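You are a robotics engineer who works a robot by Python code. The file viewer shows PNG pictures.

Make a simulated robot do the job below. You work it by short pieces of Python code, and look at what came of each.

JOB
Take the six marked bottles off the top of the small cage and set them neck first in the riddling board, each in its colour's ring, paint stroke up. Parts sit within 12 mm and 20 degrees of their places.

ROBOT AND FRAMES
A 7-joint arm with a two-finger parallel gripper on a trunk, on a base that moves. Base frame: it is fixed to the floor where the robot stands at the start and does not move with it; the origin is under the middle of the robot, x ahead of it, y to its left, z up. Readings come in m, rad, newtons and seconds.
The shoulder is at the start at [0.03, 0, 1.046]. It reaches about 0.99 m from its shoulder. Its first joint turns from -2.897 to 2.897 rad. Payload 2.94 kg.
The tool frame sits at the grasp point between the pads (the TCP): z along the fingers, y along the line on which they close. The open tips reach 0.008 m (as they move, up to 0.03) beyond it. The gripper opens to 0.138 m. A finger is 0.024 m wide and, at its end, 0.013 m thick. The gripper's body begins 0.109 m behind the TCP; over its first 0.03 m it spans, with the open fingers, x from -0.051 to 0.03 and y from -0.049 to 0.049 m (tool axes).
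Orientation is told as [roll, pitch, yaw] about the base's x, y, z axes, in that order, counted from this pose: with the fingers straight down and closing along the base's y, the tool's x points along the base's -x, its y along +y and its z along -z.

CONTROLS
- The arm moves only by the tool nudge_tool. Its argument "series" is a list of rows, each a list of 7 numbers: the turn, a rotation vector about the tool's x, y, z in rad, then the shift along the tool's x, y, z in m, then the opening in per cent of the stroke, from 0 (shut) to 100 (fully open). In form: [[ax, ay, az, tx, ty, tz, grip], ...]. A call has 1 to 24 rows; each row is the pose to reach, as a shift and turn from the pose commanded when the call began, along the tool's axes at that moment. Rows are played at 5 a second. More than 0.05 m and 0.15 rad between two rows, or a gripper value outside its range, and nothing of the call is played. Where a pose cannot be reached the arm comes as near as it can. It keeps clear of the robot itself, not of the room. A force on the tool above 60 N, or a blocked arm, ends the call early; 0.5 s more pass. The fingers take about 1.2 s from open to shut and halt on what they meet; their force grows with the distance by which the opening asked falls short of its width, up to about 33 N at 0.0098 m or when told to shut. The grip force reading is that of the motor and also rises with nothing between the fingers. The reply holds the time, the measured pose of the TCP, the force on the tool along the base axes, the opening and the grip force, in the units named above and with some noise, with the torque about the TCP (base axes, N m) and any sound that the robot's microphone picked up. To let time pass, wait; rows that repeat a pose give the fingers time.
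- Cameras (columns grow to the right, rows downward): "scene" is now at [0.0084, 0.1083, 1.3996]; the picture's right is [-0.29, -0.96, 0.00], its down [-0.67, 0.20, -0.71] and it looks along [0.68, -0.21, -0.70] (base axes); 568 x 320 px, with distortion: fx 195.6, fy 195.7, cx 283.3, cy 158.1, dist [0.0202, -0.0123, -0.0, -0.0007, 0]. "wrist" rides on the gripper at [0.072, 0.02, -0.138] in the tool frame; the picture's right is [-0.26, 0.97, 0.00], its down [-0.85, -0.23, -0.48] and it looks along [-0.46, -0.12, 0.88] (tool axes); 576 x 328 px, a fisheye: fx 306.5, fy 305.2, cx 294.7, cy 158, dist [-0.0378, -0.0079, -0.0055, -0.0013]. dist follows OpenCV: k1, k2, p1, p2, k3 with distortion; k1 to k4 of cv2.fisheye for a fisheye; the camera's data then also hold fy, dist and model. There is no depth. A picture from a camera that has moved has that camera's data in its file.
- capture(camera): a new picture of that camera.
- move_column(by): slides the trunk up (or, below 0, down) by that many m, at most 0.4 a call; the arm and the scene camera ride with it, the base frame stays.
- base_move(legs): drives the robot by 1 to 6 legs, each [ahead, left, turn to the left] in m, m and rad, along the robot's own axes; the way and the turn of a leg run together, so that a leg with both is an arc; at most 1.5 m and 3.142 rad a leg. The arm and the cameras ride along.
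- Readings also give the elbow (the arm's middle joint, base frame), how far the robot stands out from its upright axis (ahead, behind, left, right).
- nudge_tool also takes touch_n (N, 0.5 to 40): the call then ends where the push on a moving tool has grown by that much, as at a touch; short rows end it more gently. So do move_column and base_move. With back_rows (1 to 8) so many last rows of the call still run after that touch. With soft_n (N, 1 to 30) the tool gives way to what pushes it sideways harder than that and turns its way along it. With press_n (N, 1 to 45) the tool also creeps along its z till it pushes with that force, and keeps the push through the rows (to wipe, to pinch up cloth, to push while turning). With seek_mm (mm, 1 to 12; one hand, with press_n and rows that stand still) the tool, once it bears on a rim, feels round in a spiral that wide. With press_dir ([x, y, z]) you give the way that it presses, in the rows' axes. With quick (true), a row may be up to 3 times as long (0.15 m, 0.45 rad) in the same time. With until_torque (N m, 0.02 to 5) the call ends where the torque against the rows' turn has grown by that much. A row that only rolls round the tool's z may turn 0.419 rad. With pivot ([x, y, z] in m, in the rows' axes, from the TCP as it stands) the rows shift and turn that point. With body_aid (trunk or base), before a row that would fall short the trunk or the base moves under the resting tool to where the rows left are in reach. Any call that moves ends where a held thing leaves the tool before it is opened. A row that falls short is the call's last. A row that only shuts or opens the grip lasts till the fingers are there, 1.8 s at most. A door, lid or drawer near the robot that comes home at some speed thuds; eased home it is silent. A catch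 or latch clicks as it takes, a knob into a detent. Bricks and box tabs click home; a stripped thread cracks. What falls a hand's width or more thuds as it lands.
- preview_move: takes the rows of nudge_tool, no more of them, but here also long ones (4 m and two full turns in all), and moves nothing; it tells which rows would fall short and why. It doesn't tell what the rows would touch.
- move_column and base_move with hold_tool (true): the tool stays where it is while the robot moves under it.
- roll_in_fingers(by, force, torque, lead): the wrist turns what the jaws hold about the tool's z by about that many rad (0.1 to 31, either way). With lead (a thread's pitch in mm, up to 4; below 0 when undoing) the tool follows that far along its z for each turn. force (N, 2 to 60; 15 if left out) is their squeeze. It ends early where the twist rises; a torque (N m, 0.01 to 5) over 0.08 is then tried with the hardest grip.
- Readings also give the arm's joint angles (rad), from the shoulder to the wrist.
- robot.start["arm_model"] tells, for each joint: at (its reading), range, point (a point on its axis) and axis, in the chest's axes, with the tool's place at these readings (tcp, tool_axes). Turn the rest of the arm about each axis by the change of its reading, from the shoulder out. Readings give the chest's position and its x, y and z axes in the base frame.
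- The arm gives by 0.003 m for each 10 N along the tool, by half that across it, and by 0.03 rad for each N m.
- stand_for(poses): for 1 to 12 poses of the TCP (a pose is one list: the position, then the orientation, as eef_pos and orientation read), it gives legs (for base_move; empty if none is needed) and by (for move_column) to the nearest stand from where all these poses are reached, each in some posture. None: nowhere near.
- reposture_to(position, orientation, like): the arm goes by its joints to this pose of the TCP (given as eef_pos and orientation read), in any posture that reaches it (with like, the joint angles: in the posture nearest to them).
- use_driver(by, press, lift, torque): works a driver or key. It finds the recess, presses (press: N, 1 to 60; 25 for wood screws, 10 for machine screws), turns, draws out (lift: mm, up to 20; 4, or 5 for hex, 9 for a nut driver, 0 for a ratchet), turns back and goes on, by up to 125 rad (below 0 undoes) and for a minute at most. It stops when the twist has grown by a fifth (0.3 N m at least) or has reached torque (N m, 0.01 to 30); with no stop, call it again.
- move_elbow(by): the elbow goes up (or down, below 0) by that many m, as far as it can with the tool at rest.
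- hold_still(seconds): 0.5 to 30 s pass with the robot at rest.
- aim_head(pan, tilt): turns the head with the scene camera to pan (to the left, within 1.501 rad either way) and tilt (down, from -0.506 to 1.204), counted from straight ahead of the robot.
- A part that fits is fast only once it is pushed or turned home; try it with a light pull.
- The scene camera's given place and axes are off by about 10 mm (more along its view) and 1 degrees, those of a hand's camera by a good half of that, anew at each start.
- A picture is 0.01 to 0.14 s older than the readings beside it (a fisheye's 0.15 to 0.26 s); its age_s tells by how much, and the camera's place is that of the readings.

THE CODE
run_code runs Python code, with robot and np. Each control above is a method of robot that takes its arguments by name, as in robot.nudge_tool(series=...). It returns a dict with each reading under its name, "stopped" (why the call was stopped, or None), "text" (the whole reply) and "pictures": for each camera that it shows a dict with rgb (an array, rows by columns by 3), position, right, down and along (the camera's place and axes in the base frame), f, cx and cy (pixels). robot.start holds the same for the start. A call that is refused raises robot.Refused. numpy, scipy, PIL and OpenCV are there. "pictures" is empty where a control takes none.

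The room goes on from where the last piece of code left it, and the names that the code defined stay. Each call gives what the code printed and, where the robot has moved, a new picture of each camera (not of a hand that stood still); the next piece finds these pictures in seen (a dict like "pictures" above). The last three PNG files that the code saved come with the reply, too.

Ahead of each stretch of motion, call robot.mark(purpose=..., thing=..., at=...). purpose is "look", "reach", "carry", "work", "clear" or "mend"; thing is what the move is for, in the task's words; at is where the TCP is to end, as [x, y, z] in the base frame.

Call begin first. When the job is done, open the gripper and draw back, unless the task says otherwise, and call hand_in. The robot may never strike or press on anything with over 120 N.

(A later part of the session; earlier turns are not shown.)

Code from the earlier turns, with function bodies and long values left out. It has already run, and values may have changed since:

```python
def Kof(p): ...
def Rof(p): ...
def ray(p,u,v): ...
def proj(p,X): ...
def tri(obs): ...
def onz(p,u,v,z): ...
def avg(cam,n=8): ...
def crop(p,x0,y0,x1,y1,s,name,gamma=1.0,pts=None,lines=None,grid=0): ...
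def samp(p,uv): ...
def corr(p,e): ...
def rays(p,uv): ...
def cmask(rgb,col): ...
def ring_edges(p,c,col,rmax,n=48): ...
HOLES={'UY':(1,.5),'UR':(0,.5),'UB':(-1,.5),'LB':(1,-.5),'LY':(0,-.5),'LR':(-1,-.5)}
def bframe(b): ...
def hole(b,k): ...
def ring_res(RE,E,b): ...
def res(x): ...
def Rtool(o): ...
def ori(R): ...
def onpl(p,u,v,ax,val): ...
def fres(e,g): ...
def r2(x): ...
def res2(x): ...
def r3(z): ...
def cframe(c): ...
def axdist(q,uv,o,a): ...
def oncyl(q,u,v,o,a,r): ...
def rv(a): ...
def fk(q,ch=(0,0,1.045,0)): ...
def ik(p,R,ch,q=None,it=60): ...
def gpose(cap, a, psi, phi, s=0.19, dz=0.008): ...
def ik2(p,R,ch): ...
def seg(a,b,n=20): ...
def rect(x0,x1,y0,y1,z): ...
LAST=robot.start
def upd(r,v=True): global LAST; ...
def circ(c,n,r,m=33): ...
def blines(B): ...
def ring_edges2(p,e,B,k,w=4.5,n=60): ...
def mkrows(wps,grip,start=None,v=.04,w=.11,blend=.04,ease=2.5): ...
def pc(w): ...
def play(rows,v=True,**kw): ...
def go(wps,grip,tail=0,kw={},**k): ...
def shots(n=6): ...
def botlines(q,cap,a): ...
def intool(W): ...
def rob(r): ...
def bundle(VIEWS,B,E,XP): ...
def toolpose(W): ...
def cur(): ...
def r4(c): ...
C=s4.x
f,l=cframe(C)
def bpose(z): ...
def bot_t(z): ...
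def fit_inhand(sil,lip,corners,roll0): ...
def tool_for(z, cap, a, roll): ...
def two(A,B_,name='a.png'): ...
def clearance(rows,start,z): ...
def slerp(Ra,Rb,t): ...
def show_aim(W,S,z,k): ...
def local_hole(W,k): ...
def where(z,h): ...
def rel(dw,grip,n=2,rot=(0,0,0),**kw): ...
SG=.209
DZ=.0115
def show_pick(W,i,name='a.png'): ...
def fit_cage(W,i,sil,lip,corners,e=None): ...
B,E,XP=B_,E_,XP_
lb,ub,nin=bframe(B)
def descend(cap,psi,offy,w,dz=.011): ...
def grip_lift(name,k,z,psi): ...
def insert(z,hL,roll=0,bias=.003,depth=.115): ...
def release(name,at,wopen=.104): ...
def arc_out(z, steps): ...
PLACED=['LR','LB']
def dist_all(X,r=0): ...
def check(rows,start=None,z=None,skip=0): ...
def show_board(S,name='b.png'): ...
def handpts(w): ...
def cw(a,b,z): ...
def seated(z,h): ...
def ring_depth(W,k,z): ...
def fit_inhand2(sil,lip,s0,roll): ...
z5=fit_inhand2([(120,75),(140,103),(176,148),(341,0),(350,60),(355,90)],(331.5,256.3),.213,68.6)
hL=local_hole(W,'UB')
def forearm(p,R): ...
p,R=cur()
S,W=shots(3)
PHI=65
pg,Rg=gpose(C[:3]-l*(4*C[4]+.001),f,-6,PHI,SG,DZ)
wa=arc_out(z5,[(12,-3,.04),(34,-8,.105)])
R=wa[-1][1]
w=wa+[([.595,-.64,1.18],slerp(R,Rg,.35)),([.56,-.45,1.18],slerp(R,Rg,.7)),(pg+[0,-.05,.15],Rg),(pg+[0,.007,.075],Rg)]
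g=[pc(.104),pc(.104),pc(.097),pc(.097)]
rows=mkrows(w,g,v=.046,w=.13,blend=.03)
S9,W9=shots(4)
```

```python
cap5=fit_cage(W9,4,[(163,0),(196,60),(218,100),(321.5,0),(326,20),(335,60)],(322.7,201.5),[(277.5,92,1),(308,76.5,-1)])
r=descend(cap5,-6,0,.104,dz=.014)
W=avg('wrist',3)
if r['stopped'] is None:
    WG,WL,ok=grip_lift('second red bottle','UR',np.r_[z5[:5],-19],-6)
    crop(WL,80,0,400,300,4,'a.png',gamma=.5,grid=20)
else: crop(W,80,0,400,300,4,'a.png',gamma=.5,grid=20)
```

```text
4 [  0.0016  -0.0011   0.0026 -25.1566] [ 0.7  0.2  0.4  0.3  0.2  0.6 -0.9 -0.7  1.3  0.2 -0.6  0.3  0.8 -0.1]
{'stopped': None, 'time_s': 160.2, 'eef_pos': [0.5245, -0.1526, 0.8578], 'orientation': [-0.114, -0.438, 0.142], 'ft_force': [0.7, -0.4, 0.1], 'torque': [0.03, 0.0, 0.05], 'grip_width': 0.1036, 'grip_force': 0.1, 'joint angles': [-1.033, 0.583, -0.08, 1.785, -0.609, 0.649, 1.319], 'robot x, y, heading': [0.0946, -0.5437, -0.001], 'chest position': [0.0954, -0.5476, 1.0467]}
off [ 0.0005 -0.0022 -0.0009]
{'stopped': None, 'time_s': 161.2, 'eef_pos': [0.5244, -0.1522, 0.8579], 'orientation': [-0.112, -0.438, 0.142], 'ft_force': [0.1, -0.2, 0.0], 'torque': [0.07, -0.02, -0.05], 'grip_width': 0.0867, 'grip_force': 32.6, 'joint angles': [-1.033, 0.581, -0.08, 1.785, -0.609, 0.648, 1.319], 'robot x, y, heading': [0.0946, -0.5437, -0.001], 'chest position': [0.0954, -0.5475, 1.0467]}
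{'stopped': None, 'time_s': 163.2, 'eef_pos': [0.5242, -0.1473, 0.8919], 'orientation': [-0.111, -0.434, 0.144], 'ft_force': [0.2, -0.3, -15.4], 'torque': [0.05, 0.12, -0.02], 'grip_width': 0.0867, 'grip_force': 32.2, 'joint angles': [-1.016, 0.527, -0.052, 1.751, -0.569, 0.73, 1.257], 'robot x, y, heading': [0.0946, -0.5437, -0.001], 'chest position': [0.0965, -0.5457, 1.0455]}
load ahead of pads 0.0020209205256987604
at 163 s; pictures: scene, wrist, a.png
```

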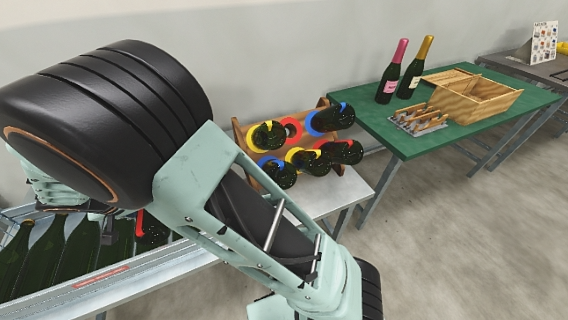

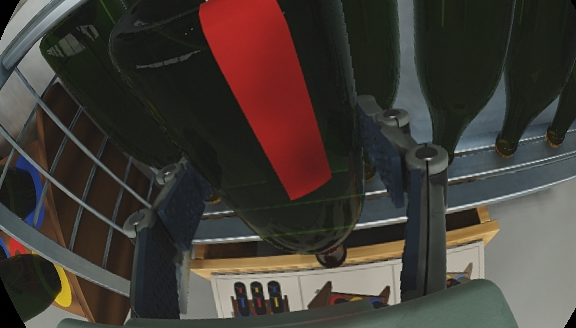

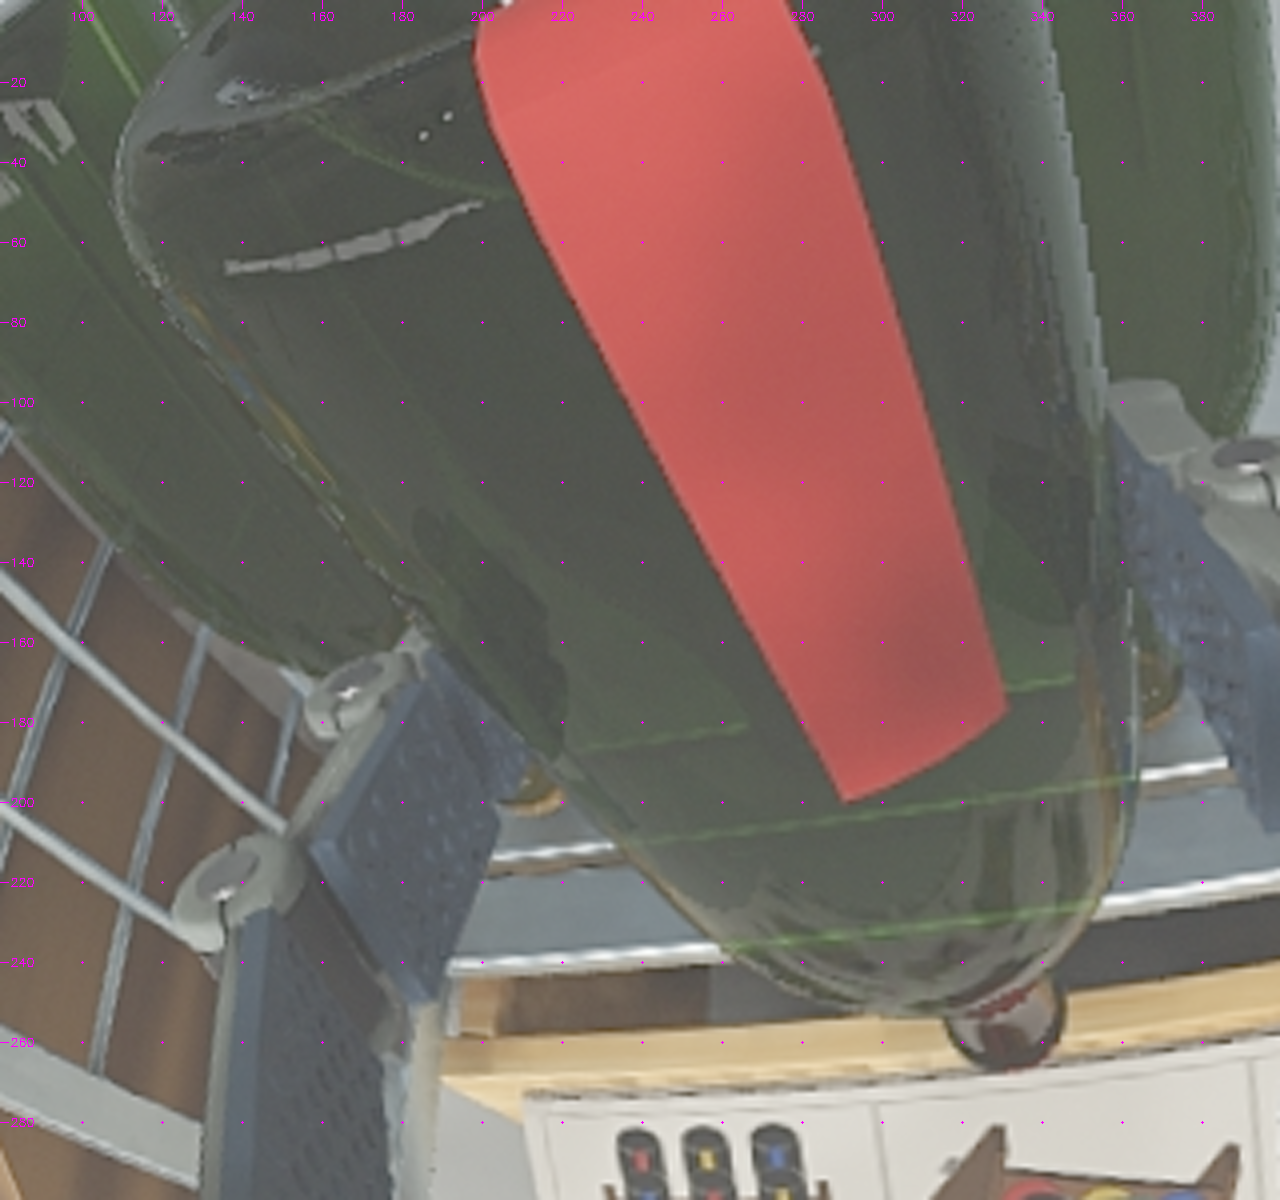

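```python
z6=fit_inhand([(119,74),(140,104),(176,149),(341,0),(351,60),(355,90)],(330.5,252.5),[(290.5,200,1),(331.5,177,-1)],-19)
INCAGE=[]
pp,Rp=tool_for(z6,hole(B,'UR')-nin*.025,nin,-4);p,R=cur();print(pp,ori(Rp))
w1=[(p+[-.01,-.003,.11],R),([.49,-.34,1.16],slerp(R,Rp,.2)),([.50,-.53,1.225],slerp(R,Rp,.45)),(pp+ub*.07-nin*.045+lb*.005,slerp(R,Rp,.78)),(pp,Rp)]
rows=mkrows(w1,0,v=.045,w=.13);check(rows,z=z6,skip=2);check(rows[:-3],z=z6,skip=2);print(robot.preview_move(series=rows+mkrows([(pp+nin*.14,Rp)],0)[-1:])['text'])
check(mkrows([(pp+nin*.135,Rp)],pc(.098),start=(pp,Rp)),start=(pp,Rp))
```

```text
phi 64.8 yaw 0.1 roll -19.0  crosses pad centre line at s=0.2093 z=0.0143 y=-0.0010 [ 0.2 -1.  -0.  -0.5  0.4  0.7  0.2 -0.  -0.3 -0.  -0.  -0.8  0.5  1.  -0.3]
[ 0.527  -0.6724  1.1029] [ 0.2057  0.2696 -0.0153]
20 rows {('hand', 'UY'): (0.0361, 20.0), ('hand', 'UB'): (0.0378, 20.0), ('bottle', 'LY'): (0.0383, 20.0), ('bottle', 'UY'): (0.038, 15.0), ('bottle', 'UB'): (0.0383, 20.0), ('bottle', 'board'): (-0.0025, 20.0)}
17 rows {('bottle', 'UY'): (0.038, 15.0), ('bottle', 'board'): (0.0429, 17.0)}
every row is in reach
6 rows {('hand', 'UY'): (0.0183, 2.5), ('hand', 'UB'): (0.0104, 5.0)}
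at 163 s; pictures: scene, wrist
```

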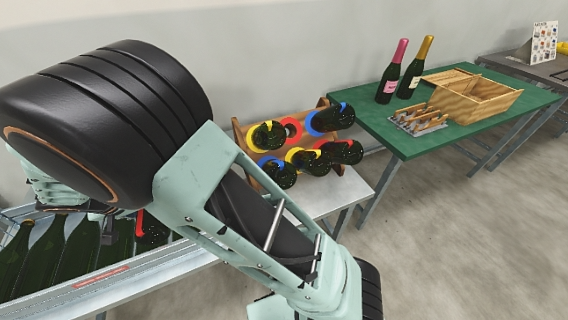

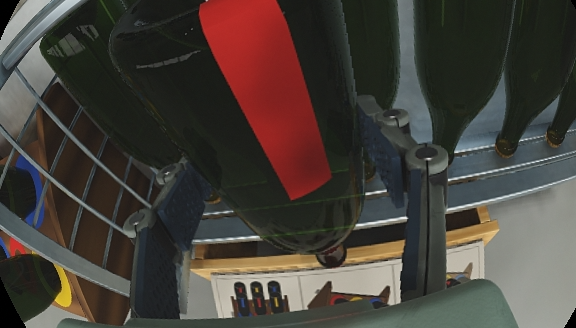

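```python
go(w1,0,v=.045,w=.13,tail=2)
S,W=shots(3);show_aim(W,S,z6,'UR');hL=local_hole(W,'UR');print(LAST['elbow']);WA=W
```

```text
{'stopped': None, 'time_s': 168.7, 'eef_pos': [0.5304, -0.6714, 1.1052], 'orientation': [0.202, 0.263, -0.018], 'ft_force': [0.1, 0.4, -16.3], 'torque': [-0.05, -0.04, 0.03], 'grip_width': 0.0867, 'grip_force': 32.2, 'joint angles': [-0.199, 0.442, -0.82, 1.356, 0.346, 1.808, -0.557], 'robot x, y, heading': [0.0946, -0.5437, -0.001], 'chest position': [0.0971, -0.5466, 1.0461]}
cap rel hole (left,up,in) [-0.0011  0.0041 -0.024 ] axis [-0.0036  0.007   1.    ]
ring offset [ 0.0011 -0.002 ] 26 39 0.13
[0.3033, -0.5385, 1.3642]
at 169 s; pictures: scene, wrist, a.png, b.png, c.png
```

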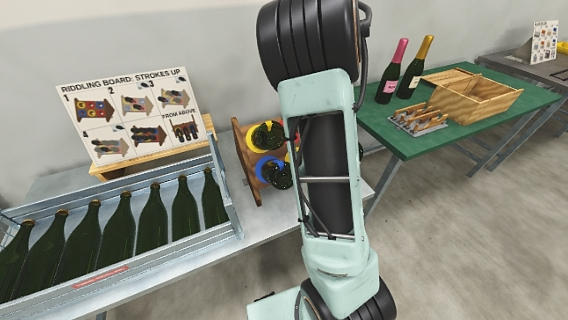

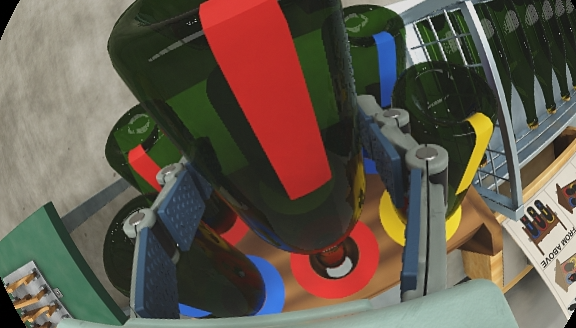

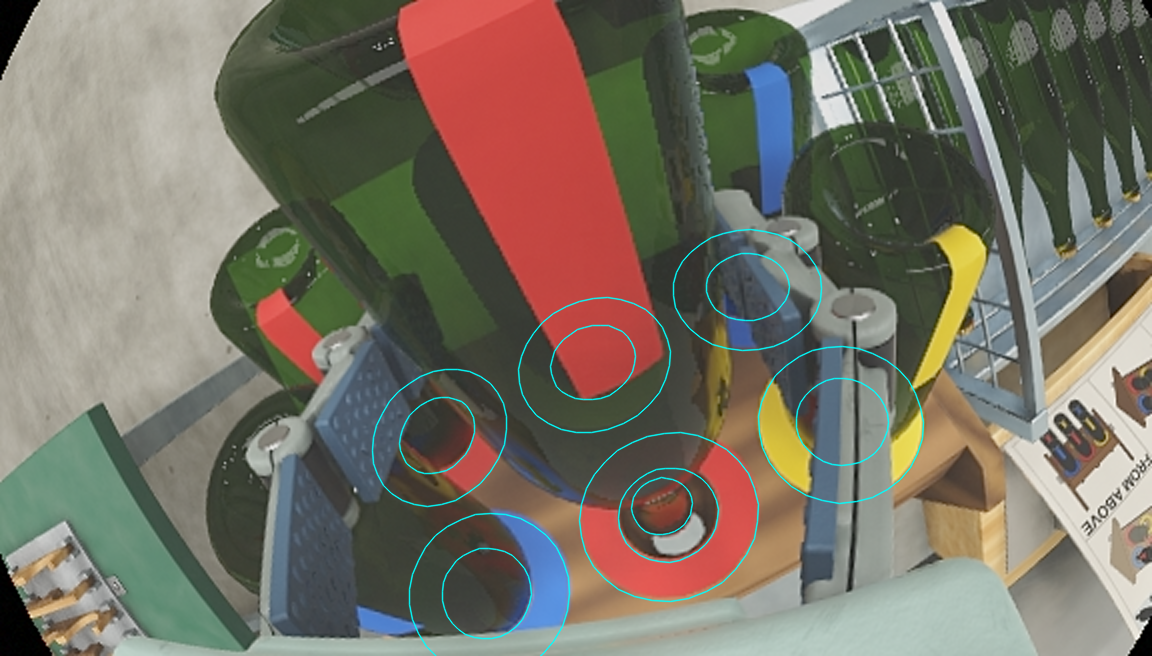

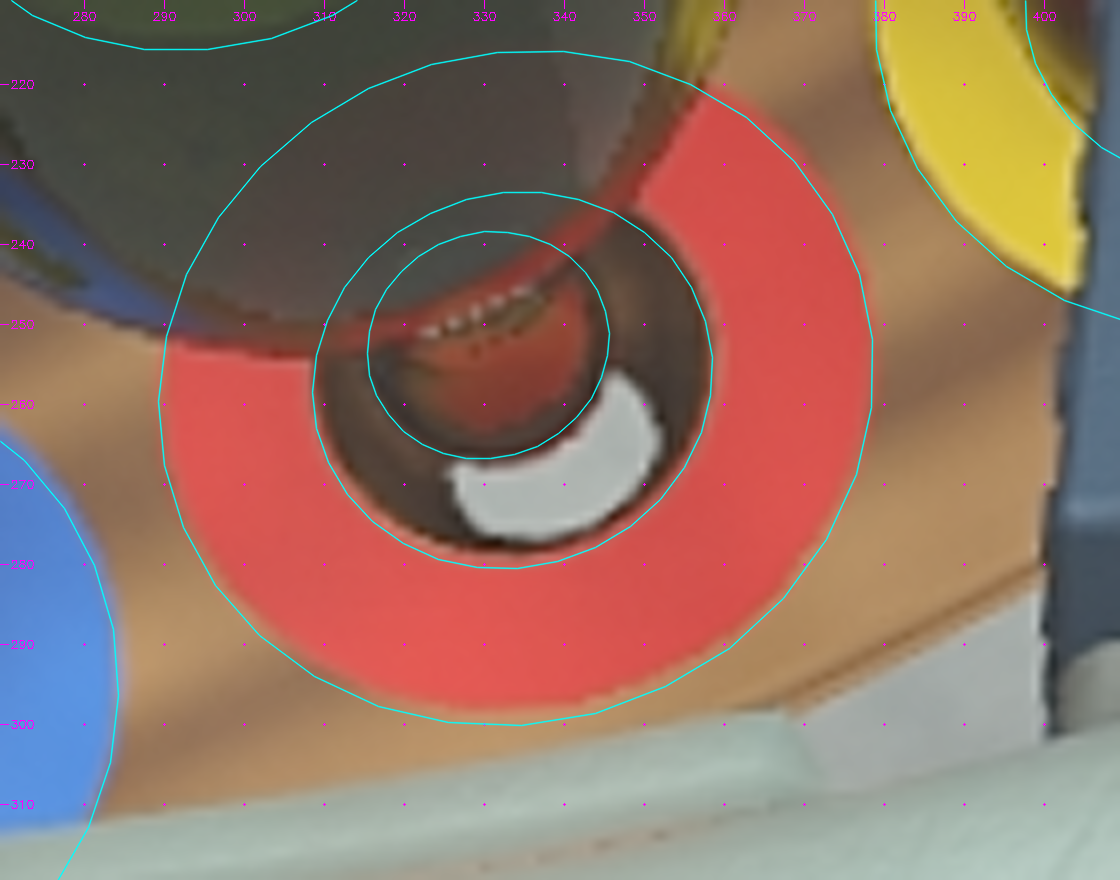

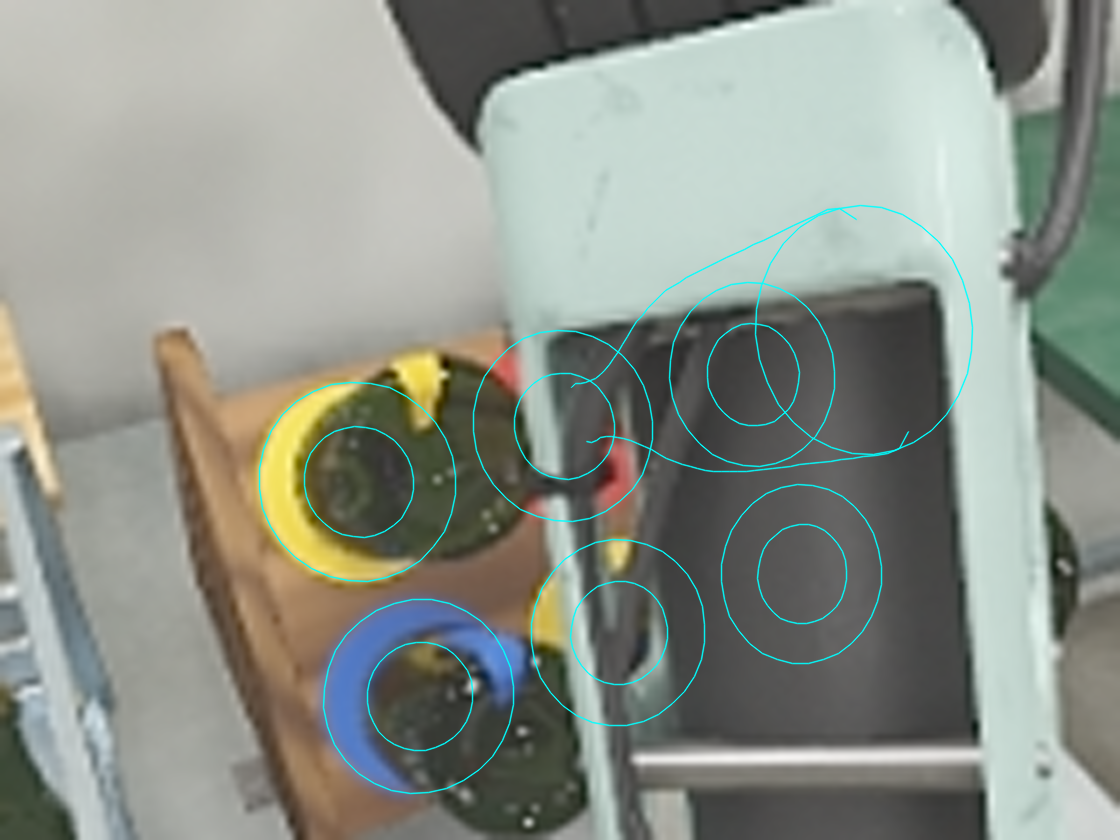

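```python
insert(z6,hL,roll=-4,bias=.002)
p,R=cur()
if seated(z6,hL): release('second red bottle',[.45,-.55,1.22],.098)
S,W=shots(3);crop(W,0,0,576,328,2,'a.png',gamma=.7);print(LAST['elbow'])
```

```text
{'stopped': "stopped in row 16: the force on the tool changed by as much as was asked; the commanded pose now lies on the row's line, as far along as the tool got", 'time_s': 175.0, 'eef_pos': [0.6248, -0.6617, 1.0161], 'orientation': [0.206, 0.279, -0.013], 'ft_force': [-1.5, -1.1, -12.1], 'torque': [-0.19, 0.18, -0.03], 'grip_width': 0.0867, 'grip_force': 32.2, 'joint angles': [-0.084, 0.744, -0.702, 1.122, 0.496, 1.763, -0.504], 'robot x, y, heading': [0.0947, -0.5437, -0.001], 'chest position': [0.097, -0.5466, 1.046]}
cap [ 0.0004 -0.0034  0.1057] axis [ 0.0001 -0.0088  1.    ] F [ -0.9 -10.3   6.5] T [ 0.1984 -0.1327 -0.1116]
[0.3894, -0.5461, 1.2919]
at 175 s; pictures: scene, wrist, a.png
```

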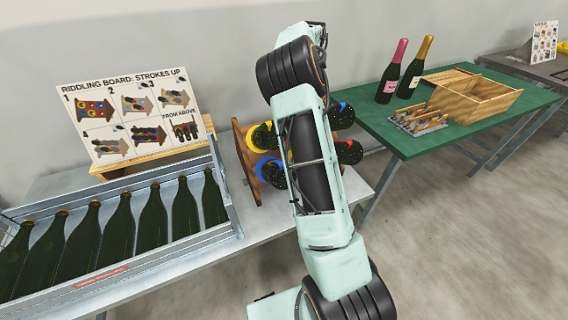

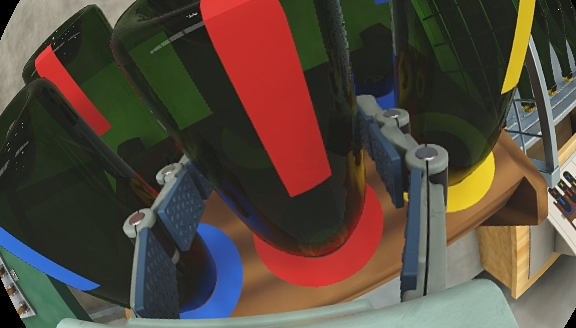

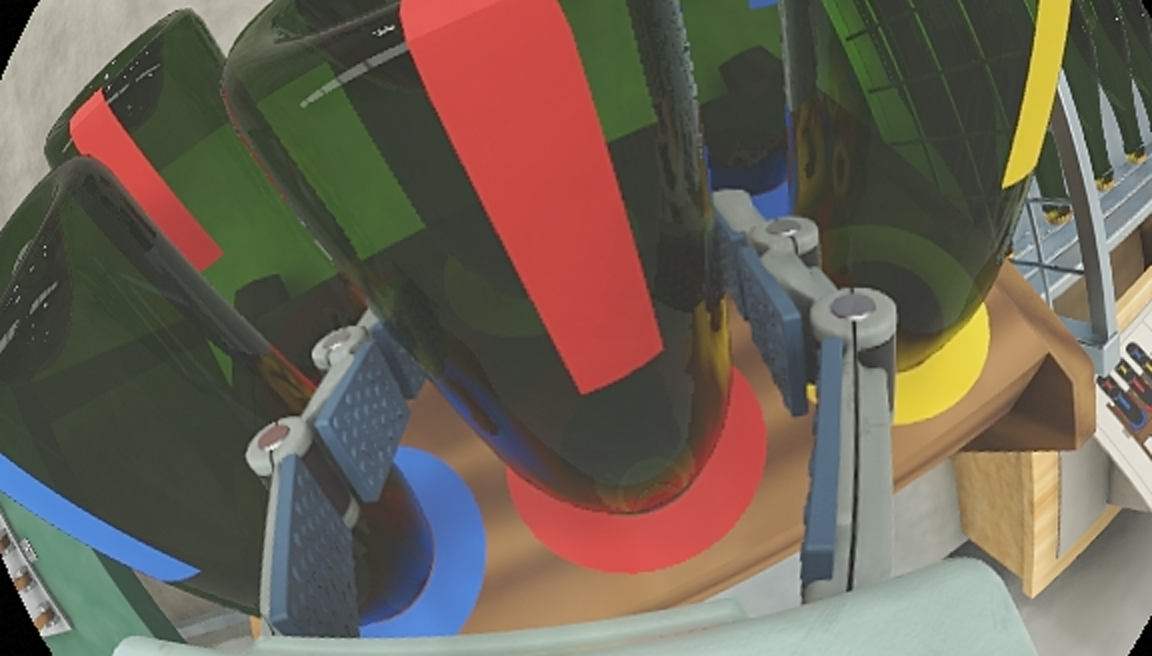

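```python
z6b=fit_inhand([(120,66),(142,101),(180,149),(341,0),(350,60),(355,90)],None,[(291.5,197,1),(331.5,174,-1)],-19)
where(z6b,hL);ring_depth(W,'UR',z6b)
crop(W,80,0,400,300,4,'a.png',gamma=.6,grid=20)
```

```text
phi 65.5 yaw -0.0 roll -19.5  crosses pad centre line at s=0.2095 z=0.0158 y=-0.0010 [-0.  -1.  -0.2 -0.8  0.9  0.6  0.4 -0.5 -0.  -0.9  0.5  1.1 -0.3]
cap [-0.0004 -0.0024  0.1066] axis [-0.0056  0.0023  1.    ] F [ -0.9 -10.3   6.5] T [ 0.1984 -0.1327 -0.1116]
depth by ring 0.10659987661702715 32 [ 0.0011 -0.0015 -0.    ]
at 175 s; pictures: a.png
```

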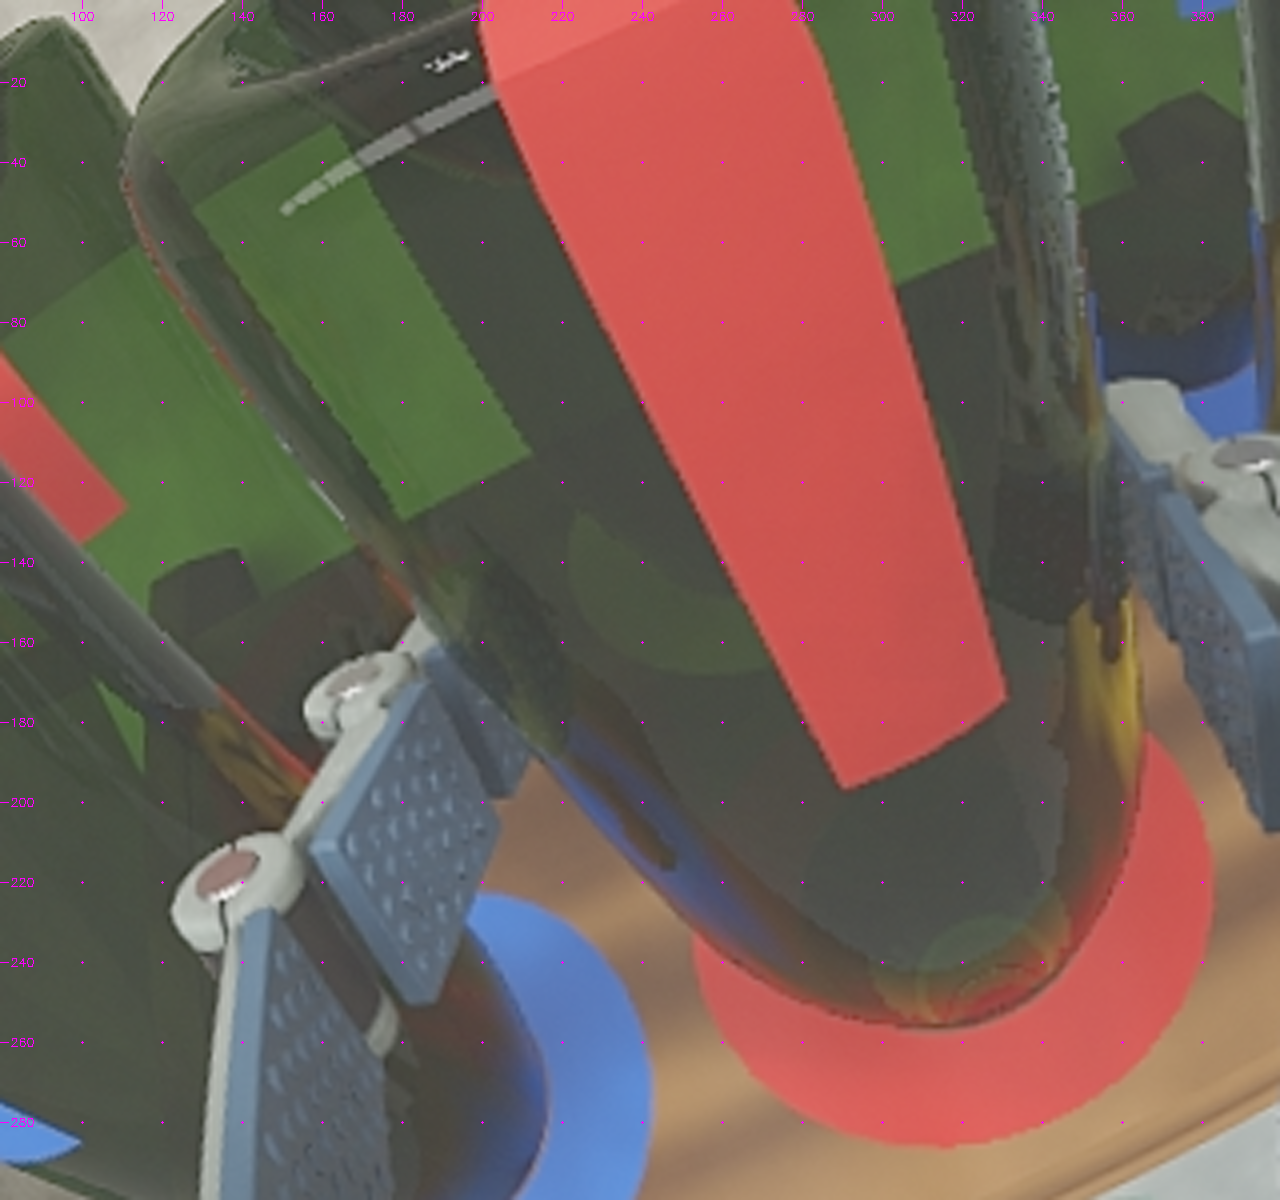

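```python
pe=np.array([.40,-.79,1.21]);Re=Rtool([0,0,0])
release('second red bottle',pe,.098);PLACED.append('UR')
wa=arc_out(z6b,[(-5,-6,.04),(-12,-15,.115)]);print([(a,ori(b)) for a,b in wa])
w=wa+[([.56,-.69,1.195],Re),(pe,Re)]
g=[pc(.098),pc(.098),pc(.115),100]
rows=mkrows(w,g,v=.04,w=.11,blend=.03);check(rows);check(rows,skip=5);print(robot.preview_move(series=rows)['text'])
```

```text
{'stopped': None, 'time_s': 177.0, 'eef_pos': [0.6261, -0.659, 1.0131], 'orientation': [0.209, 0.271, -0.013], 'ft_force': [0.2, -0.3, -0.4], 'torque': [0.02, -0.01, -0.04], 'grip_width': 0.0982, 'grip_force': 0.1, 'joint angles': [-0.086, 0.742, -0.698, 1.134, 0.499, 1.749, -0.506], 'robot x, y, heading': [0.0946, -0.5437, -0.001], 'chest position': [0.0969, -0.5458, 1.046]}
[(array([ 0.629 , -0.6645,  1.0527]), array([0.1352, 0.1592, 0.0086])), (array([ 0.6201, -0.6621,  1.1288]), array([ 0.0392, -0.0031,  0.0649]))]
13 rows {('hand', 'UY'): (0.016, 0.0), ('hand', 'UB'): (0.0113, 0.0), ('hand', 'UR'): (0.0022, 1.75)}
13 rows {('hand', 'UR'): (0.0463, 5.0)}
every row is in reach
at 177 s; pictures: scene, wrist
```

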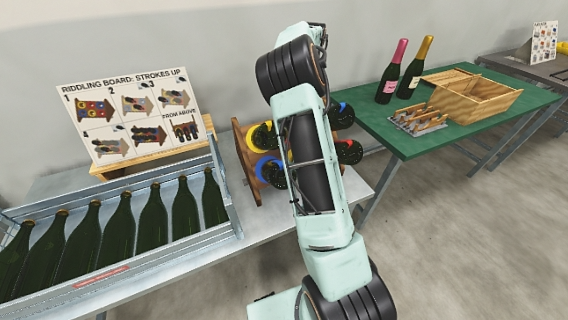

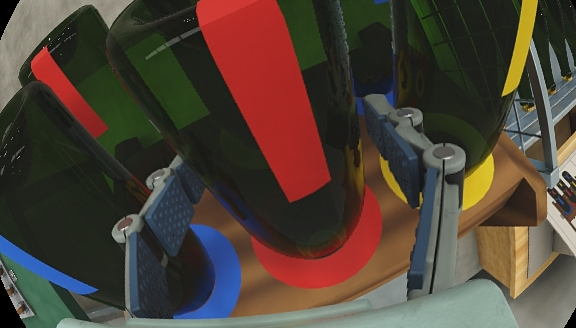

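```python
go(w,g,v=.04,w=.11,blend=.03,tail=1)
SF,WF=shots(6)
def tl(k):
    cap=hole(B,k)+nin*.108
    return [circ(cap-nin*.305,nin,.044),seg(cap-nin*.2225+ub*.0445,cap-nin*.305+ub*.0445)]
L=sum([tl(k) for k in HOLES],[])
crop(corr(WF,E['w']),100,60,480,328,3,'a.png',gamma=.7,lines=L)
crop(corr(SF,E['s']),215,80,385,210,7,'b.png',gamma=.7,lines=L)
crop(SF,0,0,568,320,2,'c.png',gamma=.8)
```

```text
{'stopped': None, 'time_s': 180.0, 'eef_pos': [0.4017, -0.7893, 1.2102], 'orientation': [-0.001, 0.004, 0.004], 'ft_force': [0.3, 1.0, 0.4], 'torque': [0.01, -0.01, -0.01], 'grip_width': 0.1358, 'grip_force': 0.0, 'joint angles': [-0.236, -0.042, -0.915, 1.477, -0.037, 1.693, -0.689], 'robot x, y, heading': [0.0946, -0.5437, -0.001], 'chest position': [0.0969, -0.5458, 1.0463]}
at 180 s; pictures: scene, wrist, a.png, b.png, c.png
```

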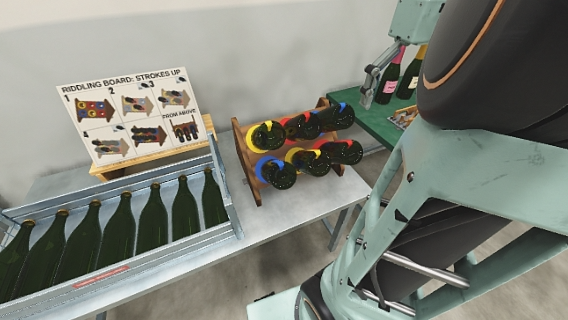

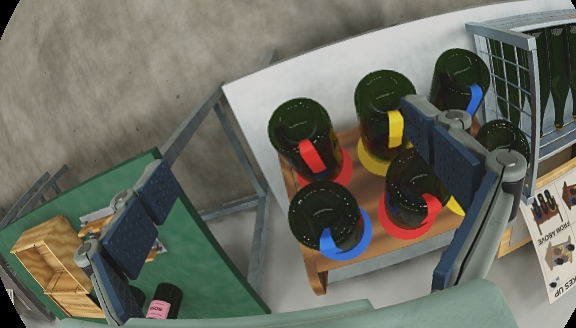

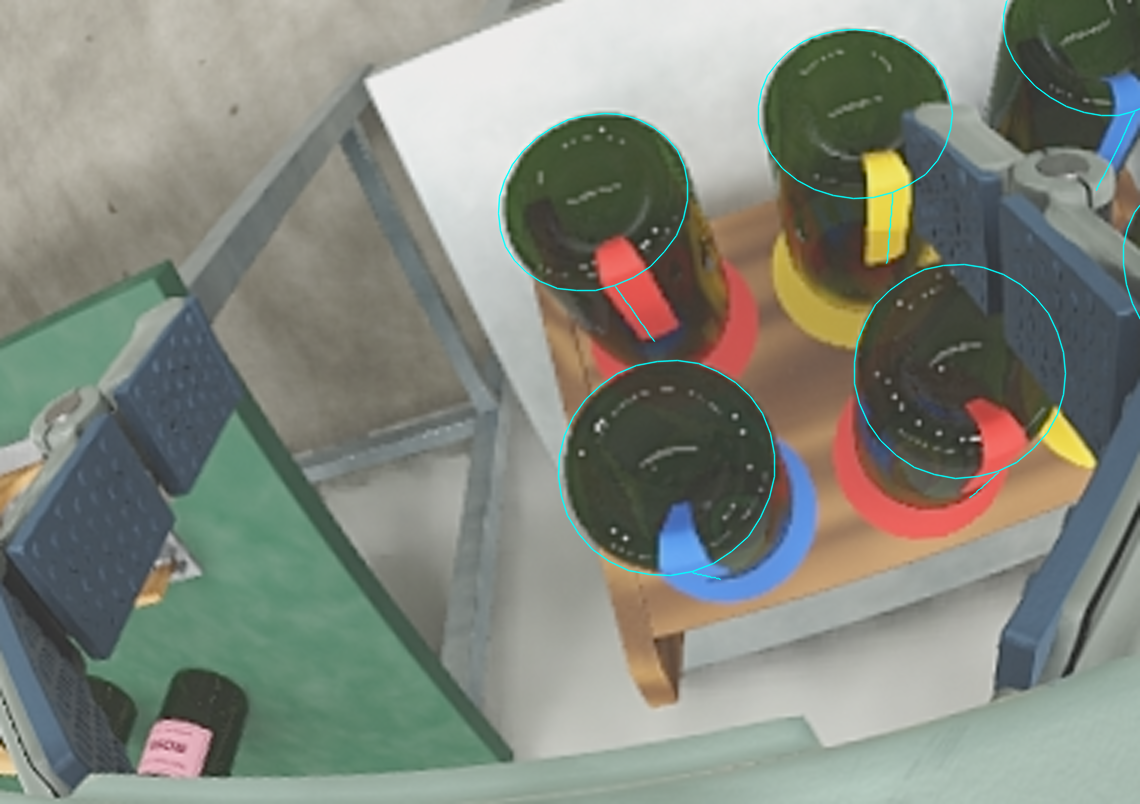

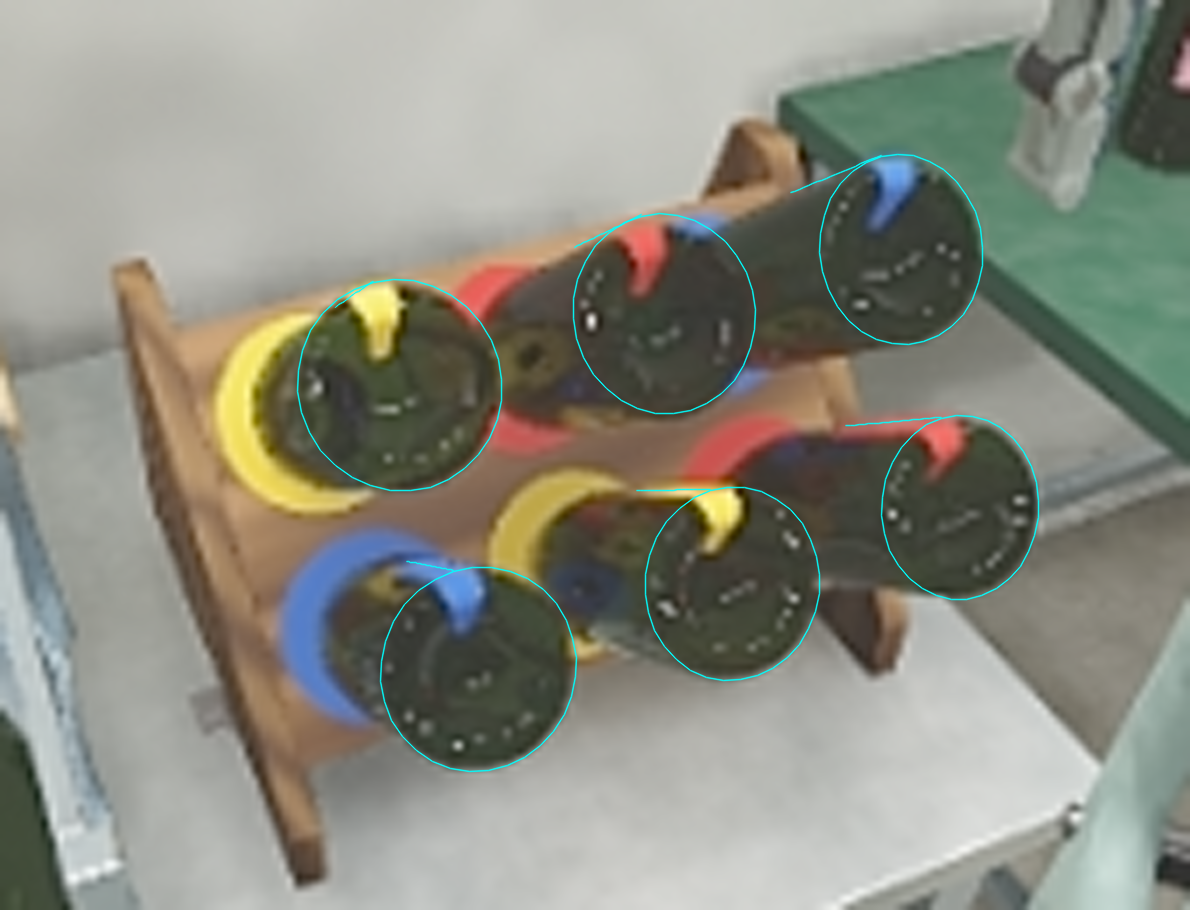

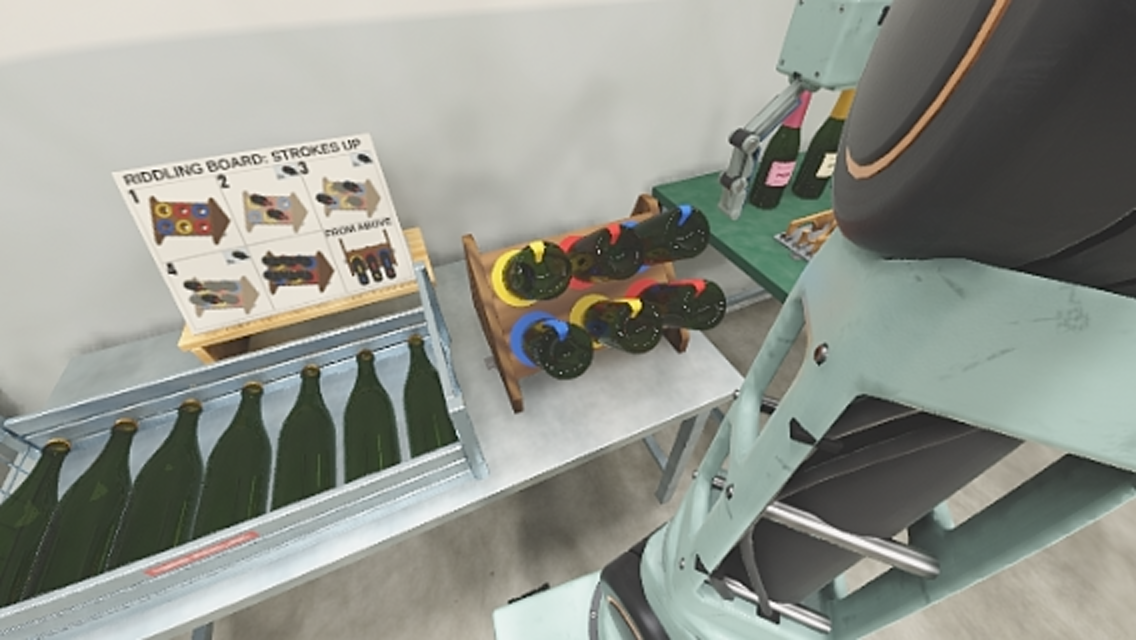

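```python
q=corr(SF,E['s'])
for k in HOLES:
    c=hole(B,k)+nin*(.108-.314);an=np.radians(np.arange(-60,61,1.));v=[]
    for r_ in(.031,.034,.037):
        s=samp(q,proj(q,c+r_*(np.cos(an)[:,None]*ub-np.sin(an)[:,None]*lb)));v.append(s[:,{'R':0,'Y':0,'B':2}[k[1]]])
    v=np.mean(v,0);m=v>(v.max()+v.min())/2;print(k,'stroke at %.1f deg, width %d'%(np.degrees(an[m].mean()),m.sum()))
```

```text
UY stroke at -4.5 deg, width 30
UR stroke at -9.5 deg, width 30
UB stroke at -0.5 deg, width 30
LB stroke at -1.0 deg, width 27
LY stroke at -1.0 deg, width 27
LR stroke at -10.0 deg, width 29
at 180 s; pictures: none, as the robot has not moved
```

Request:
hand_in()

```text
Handed in.
```

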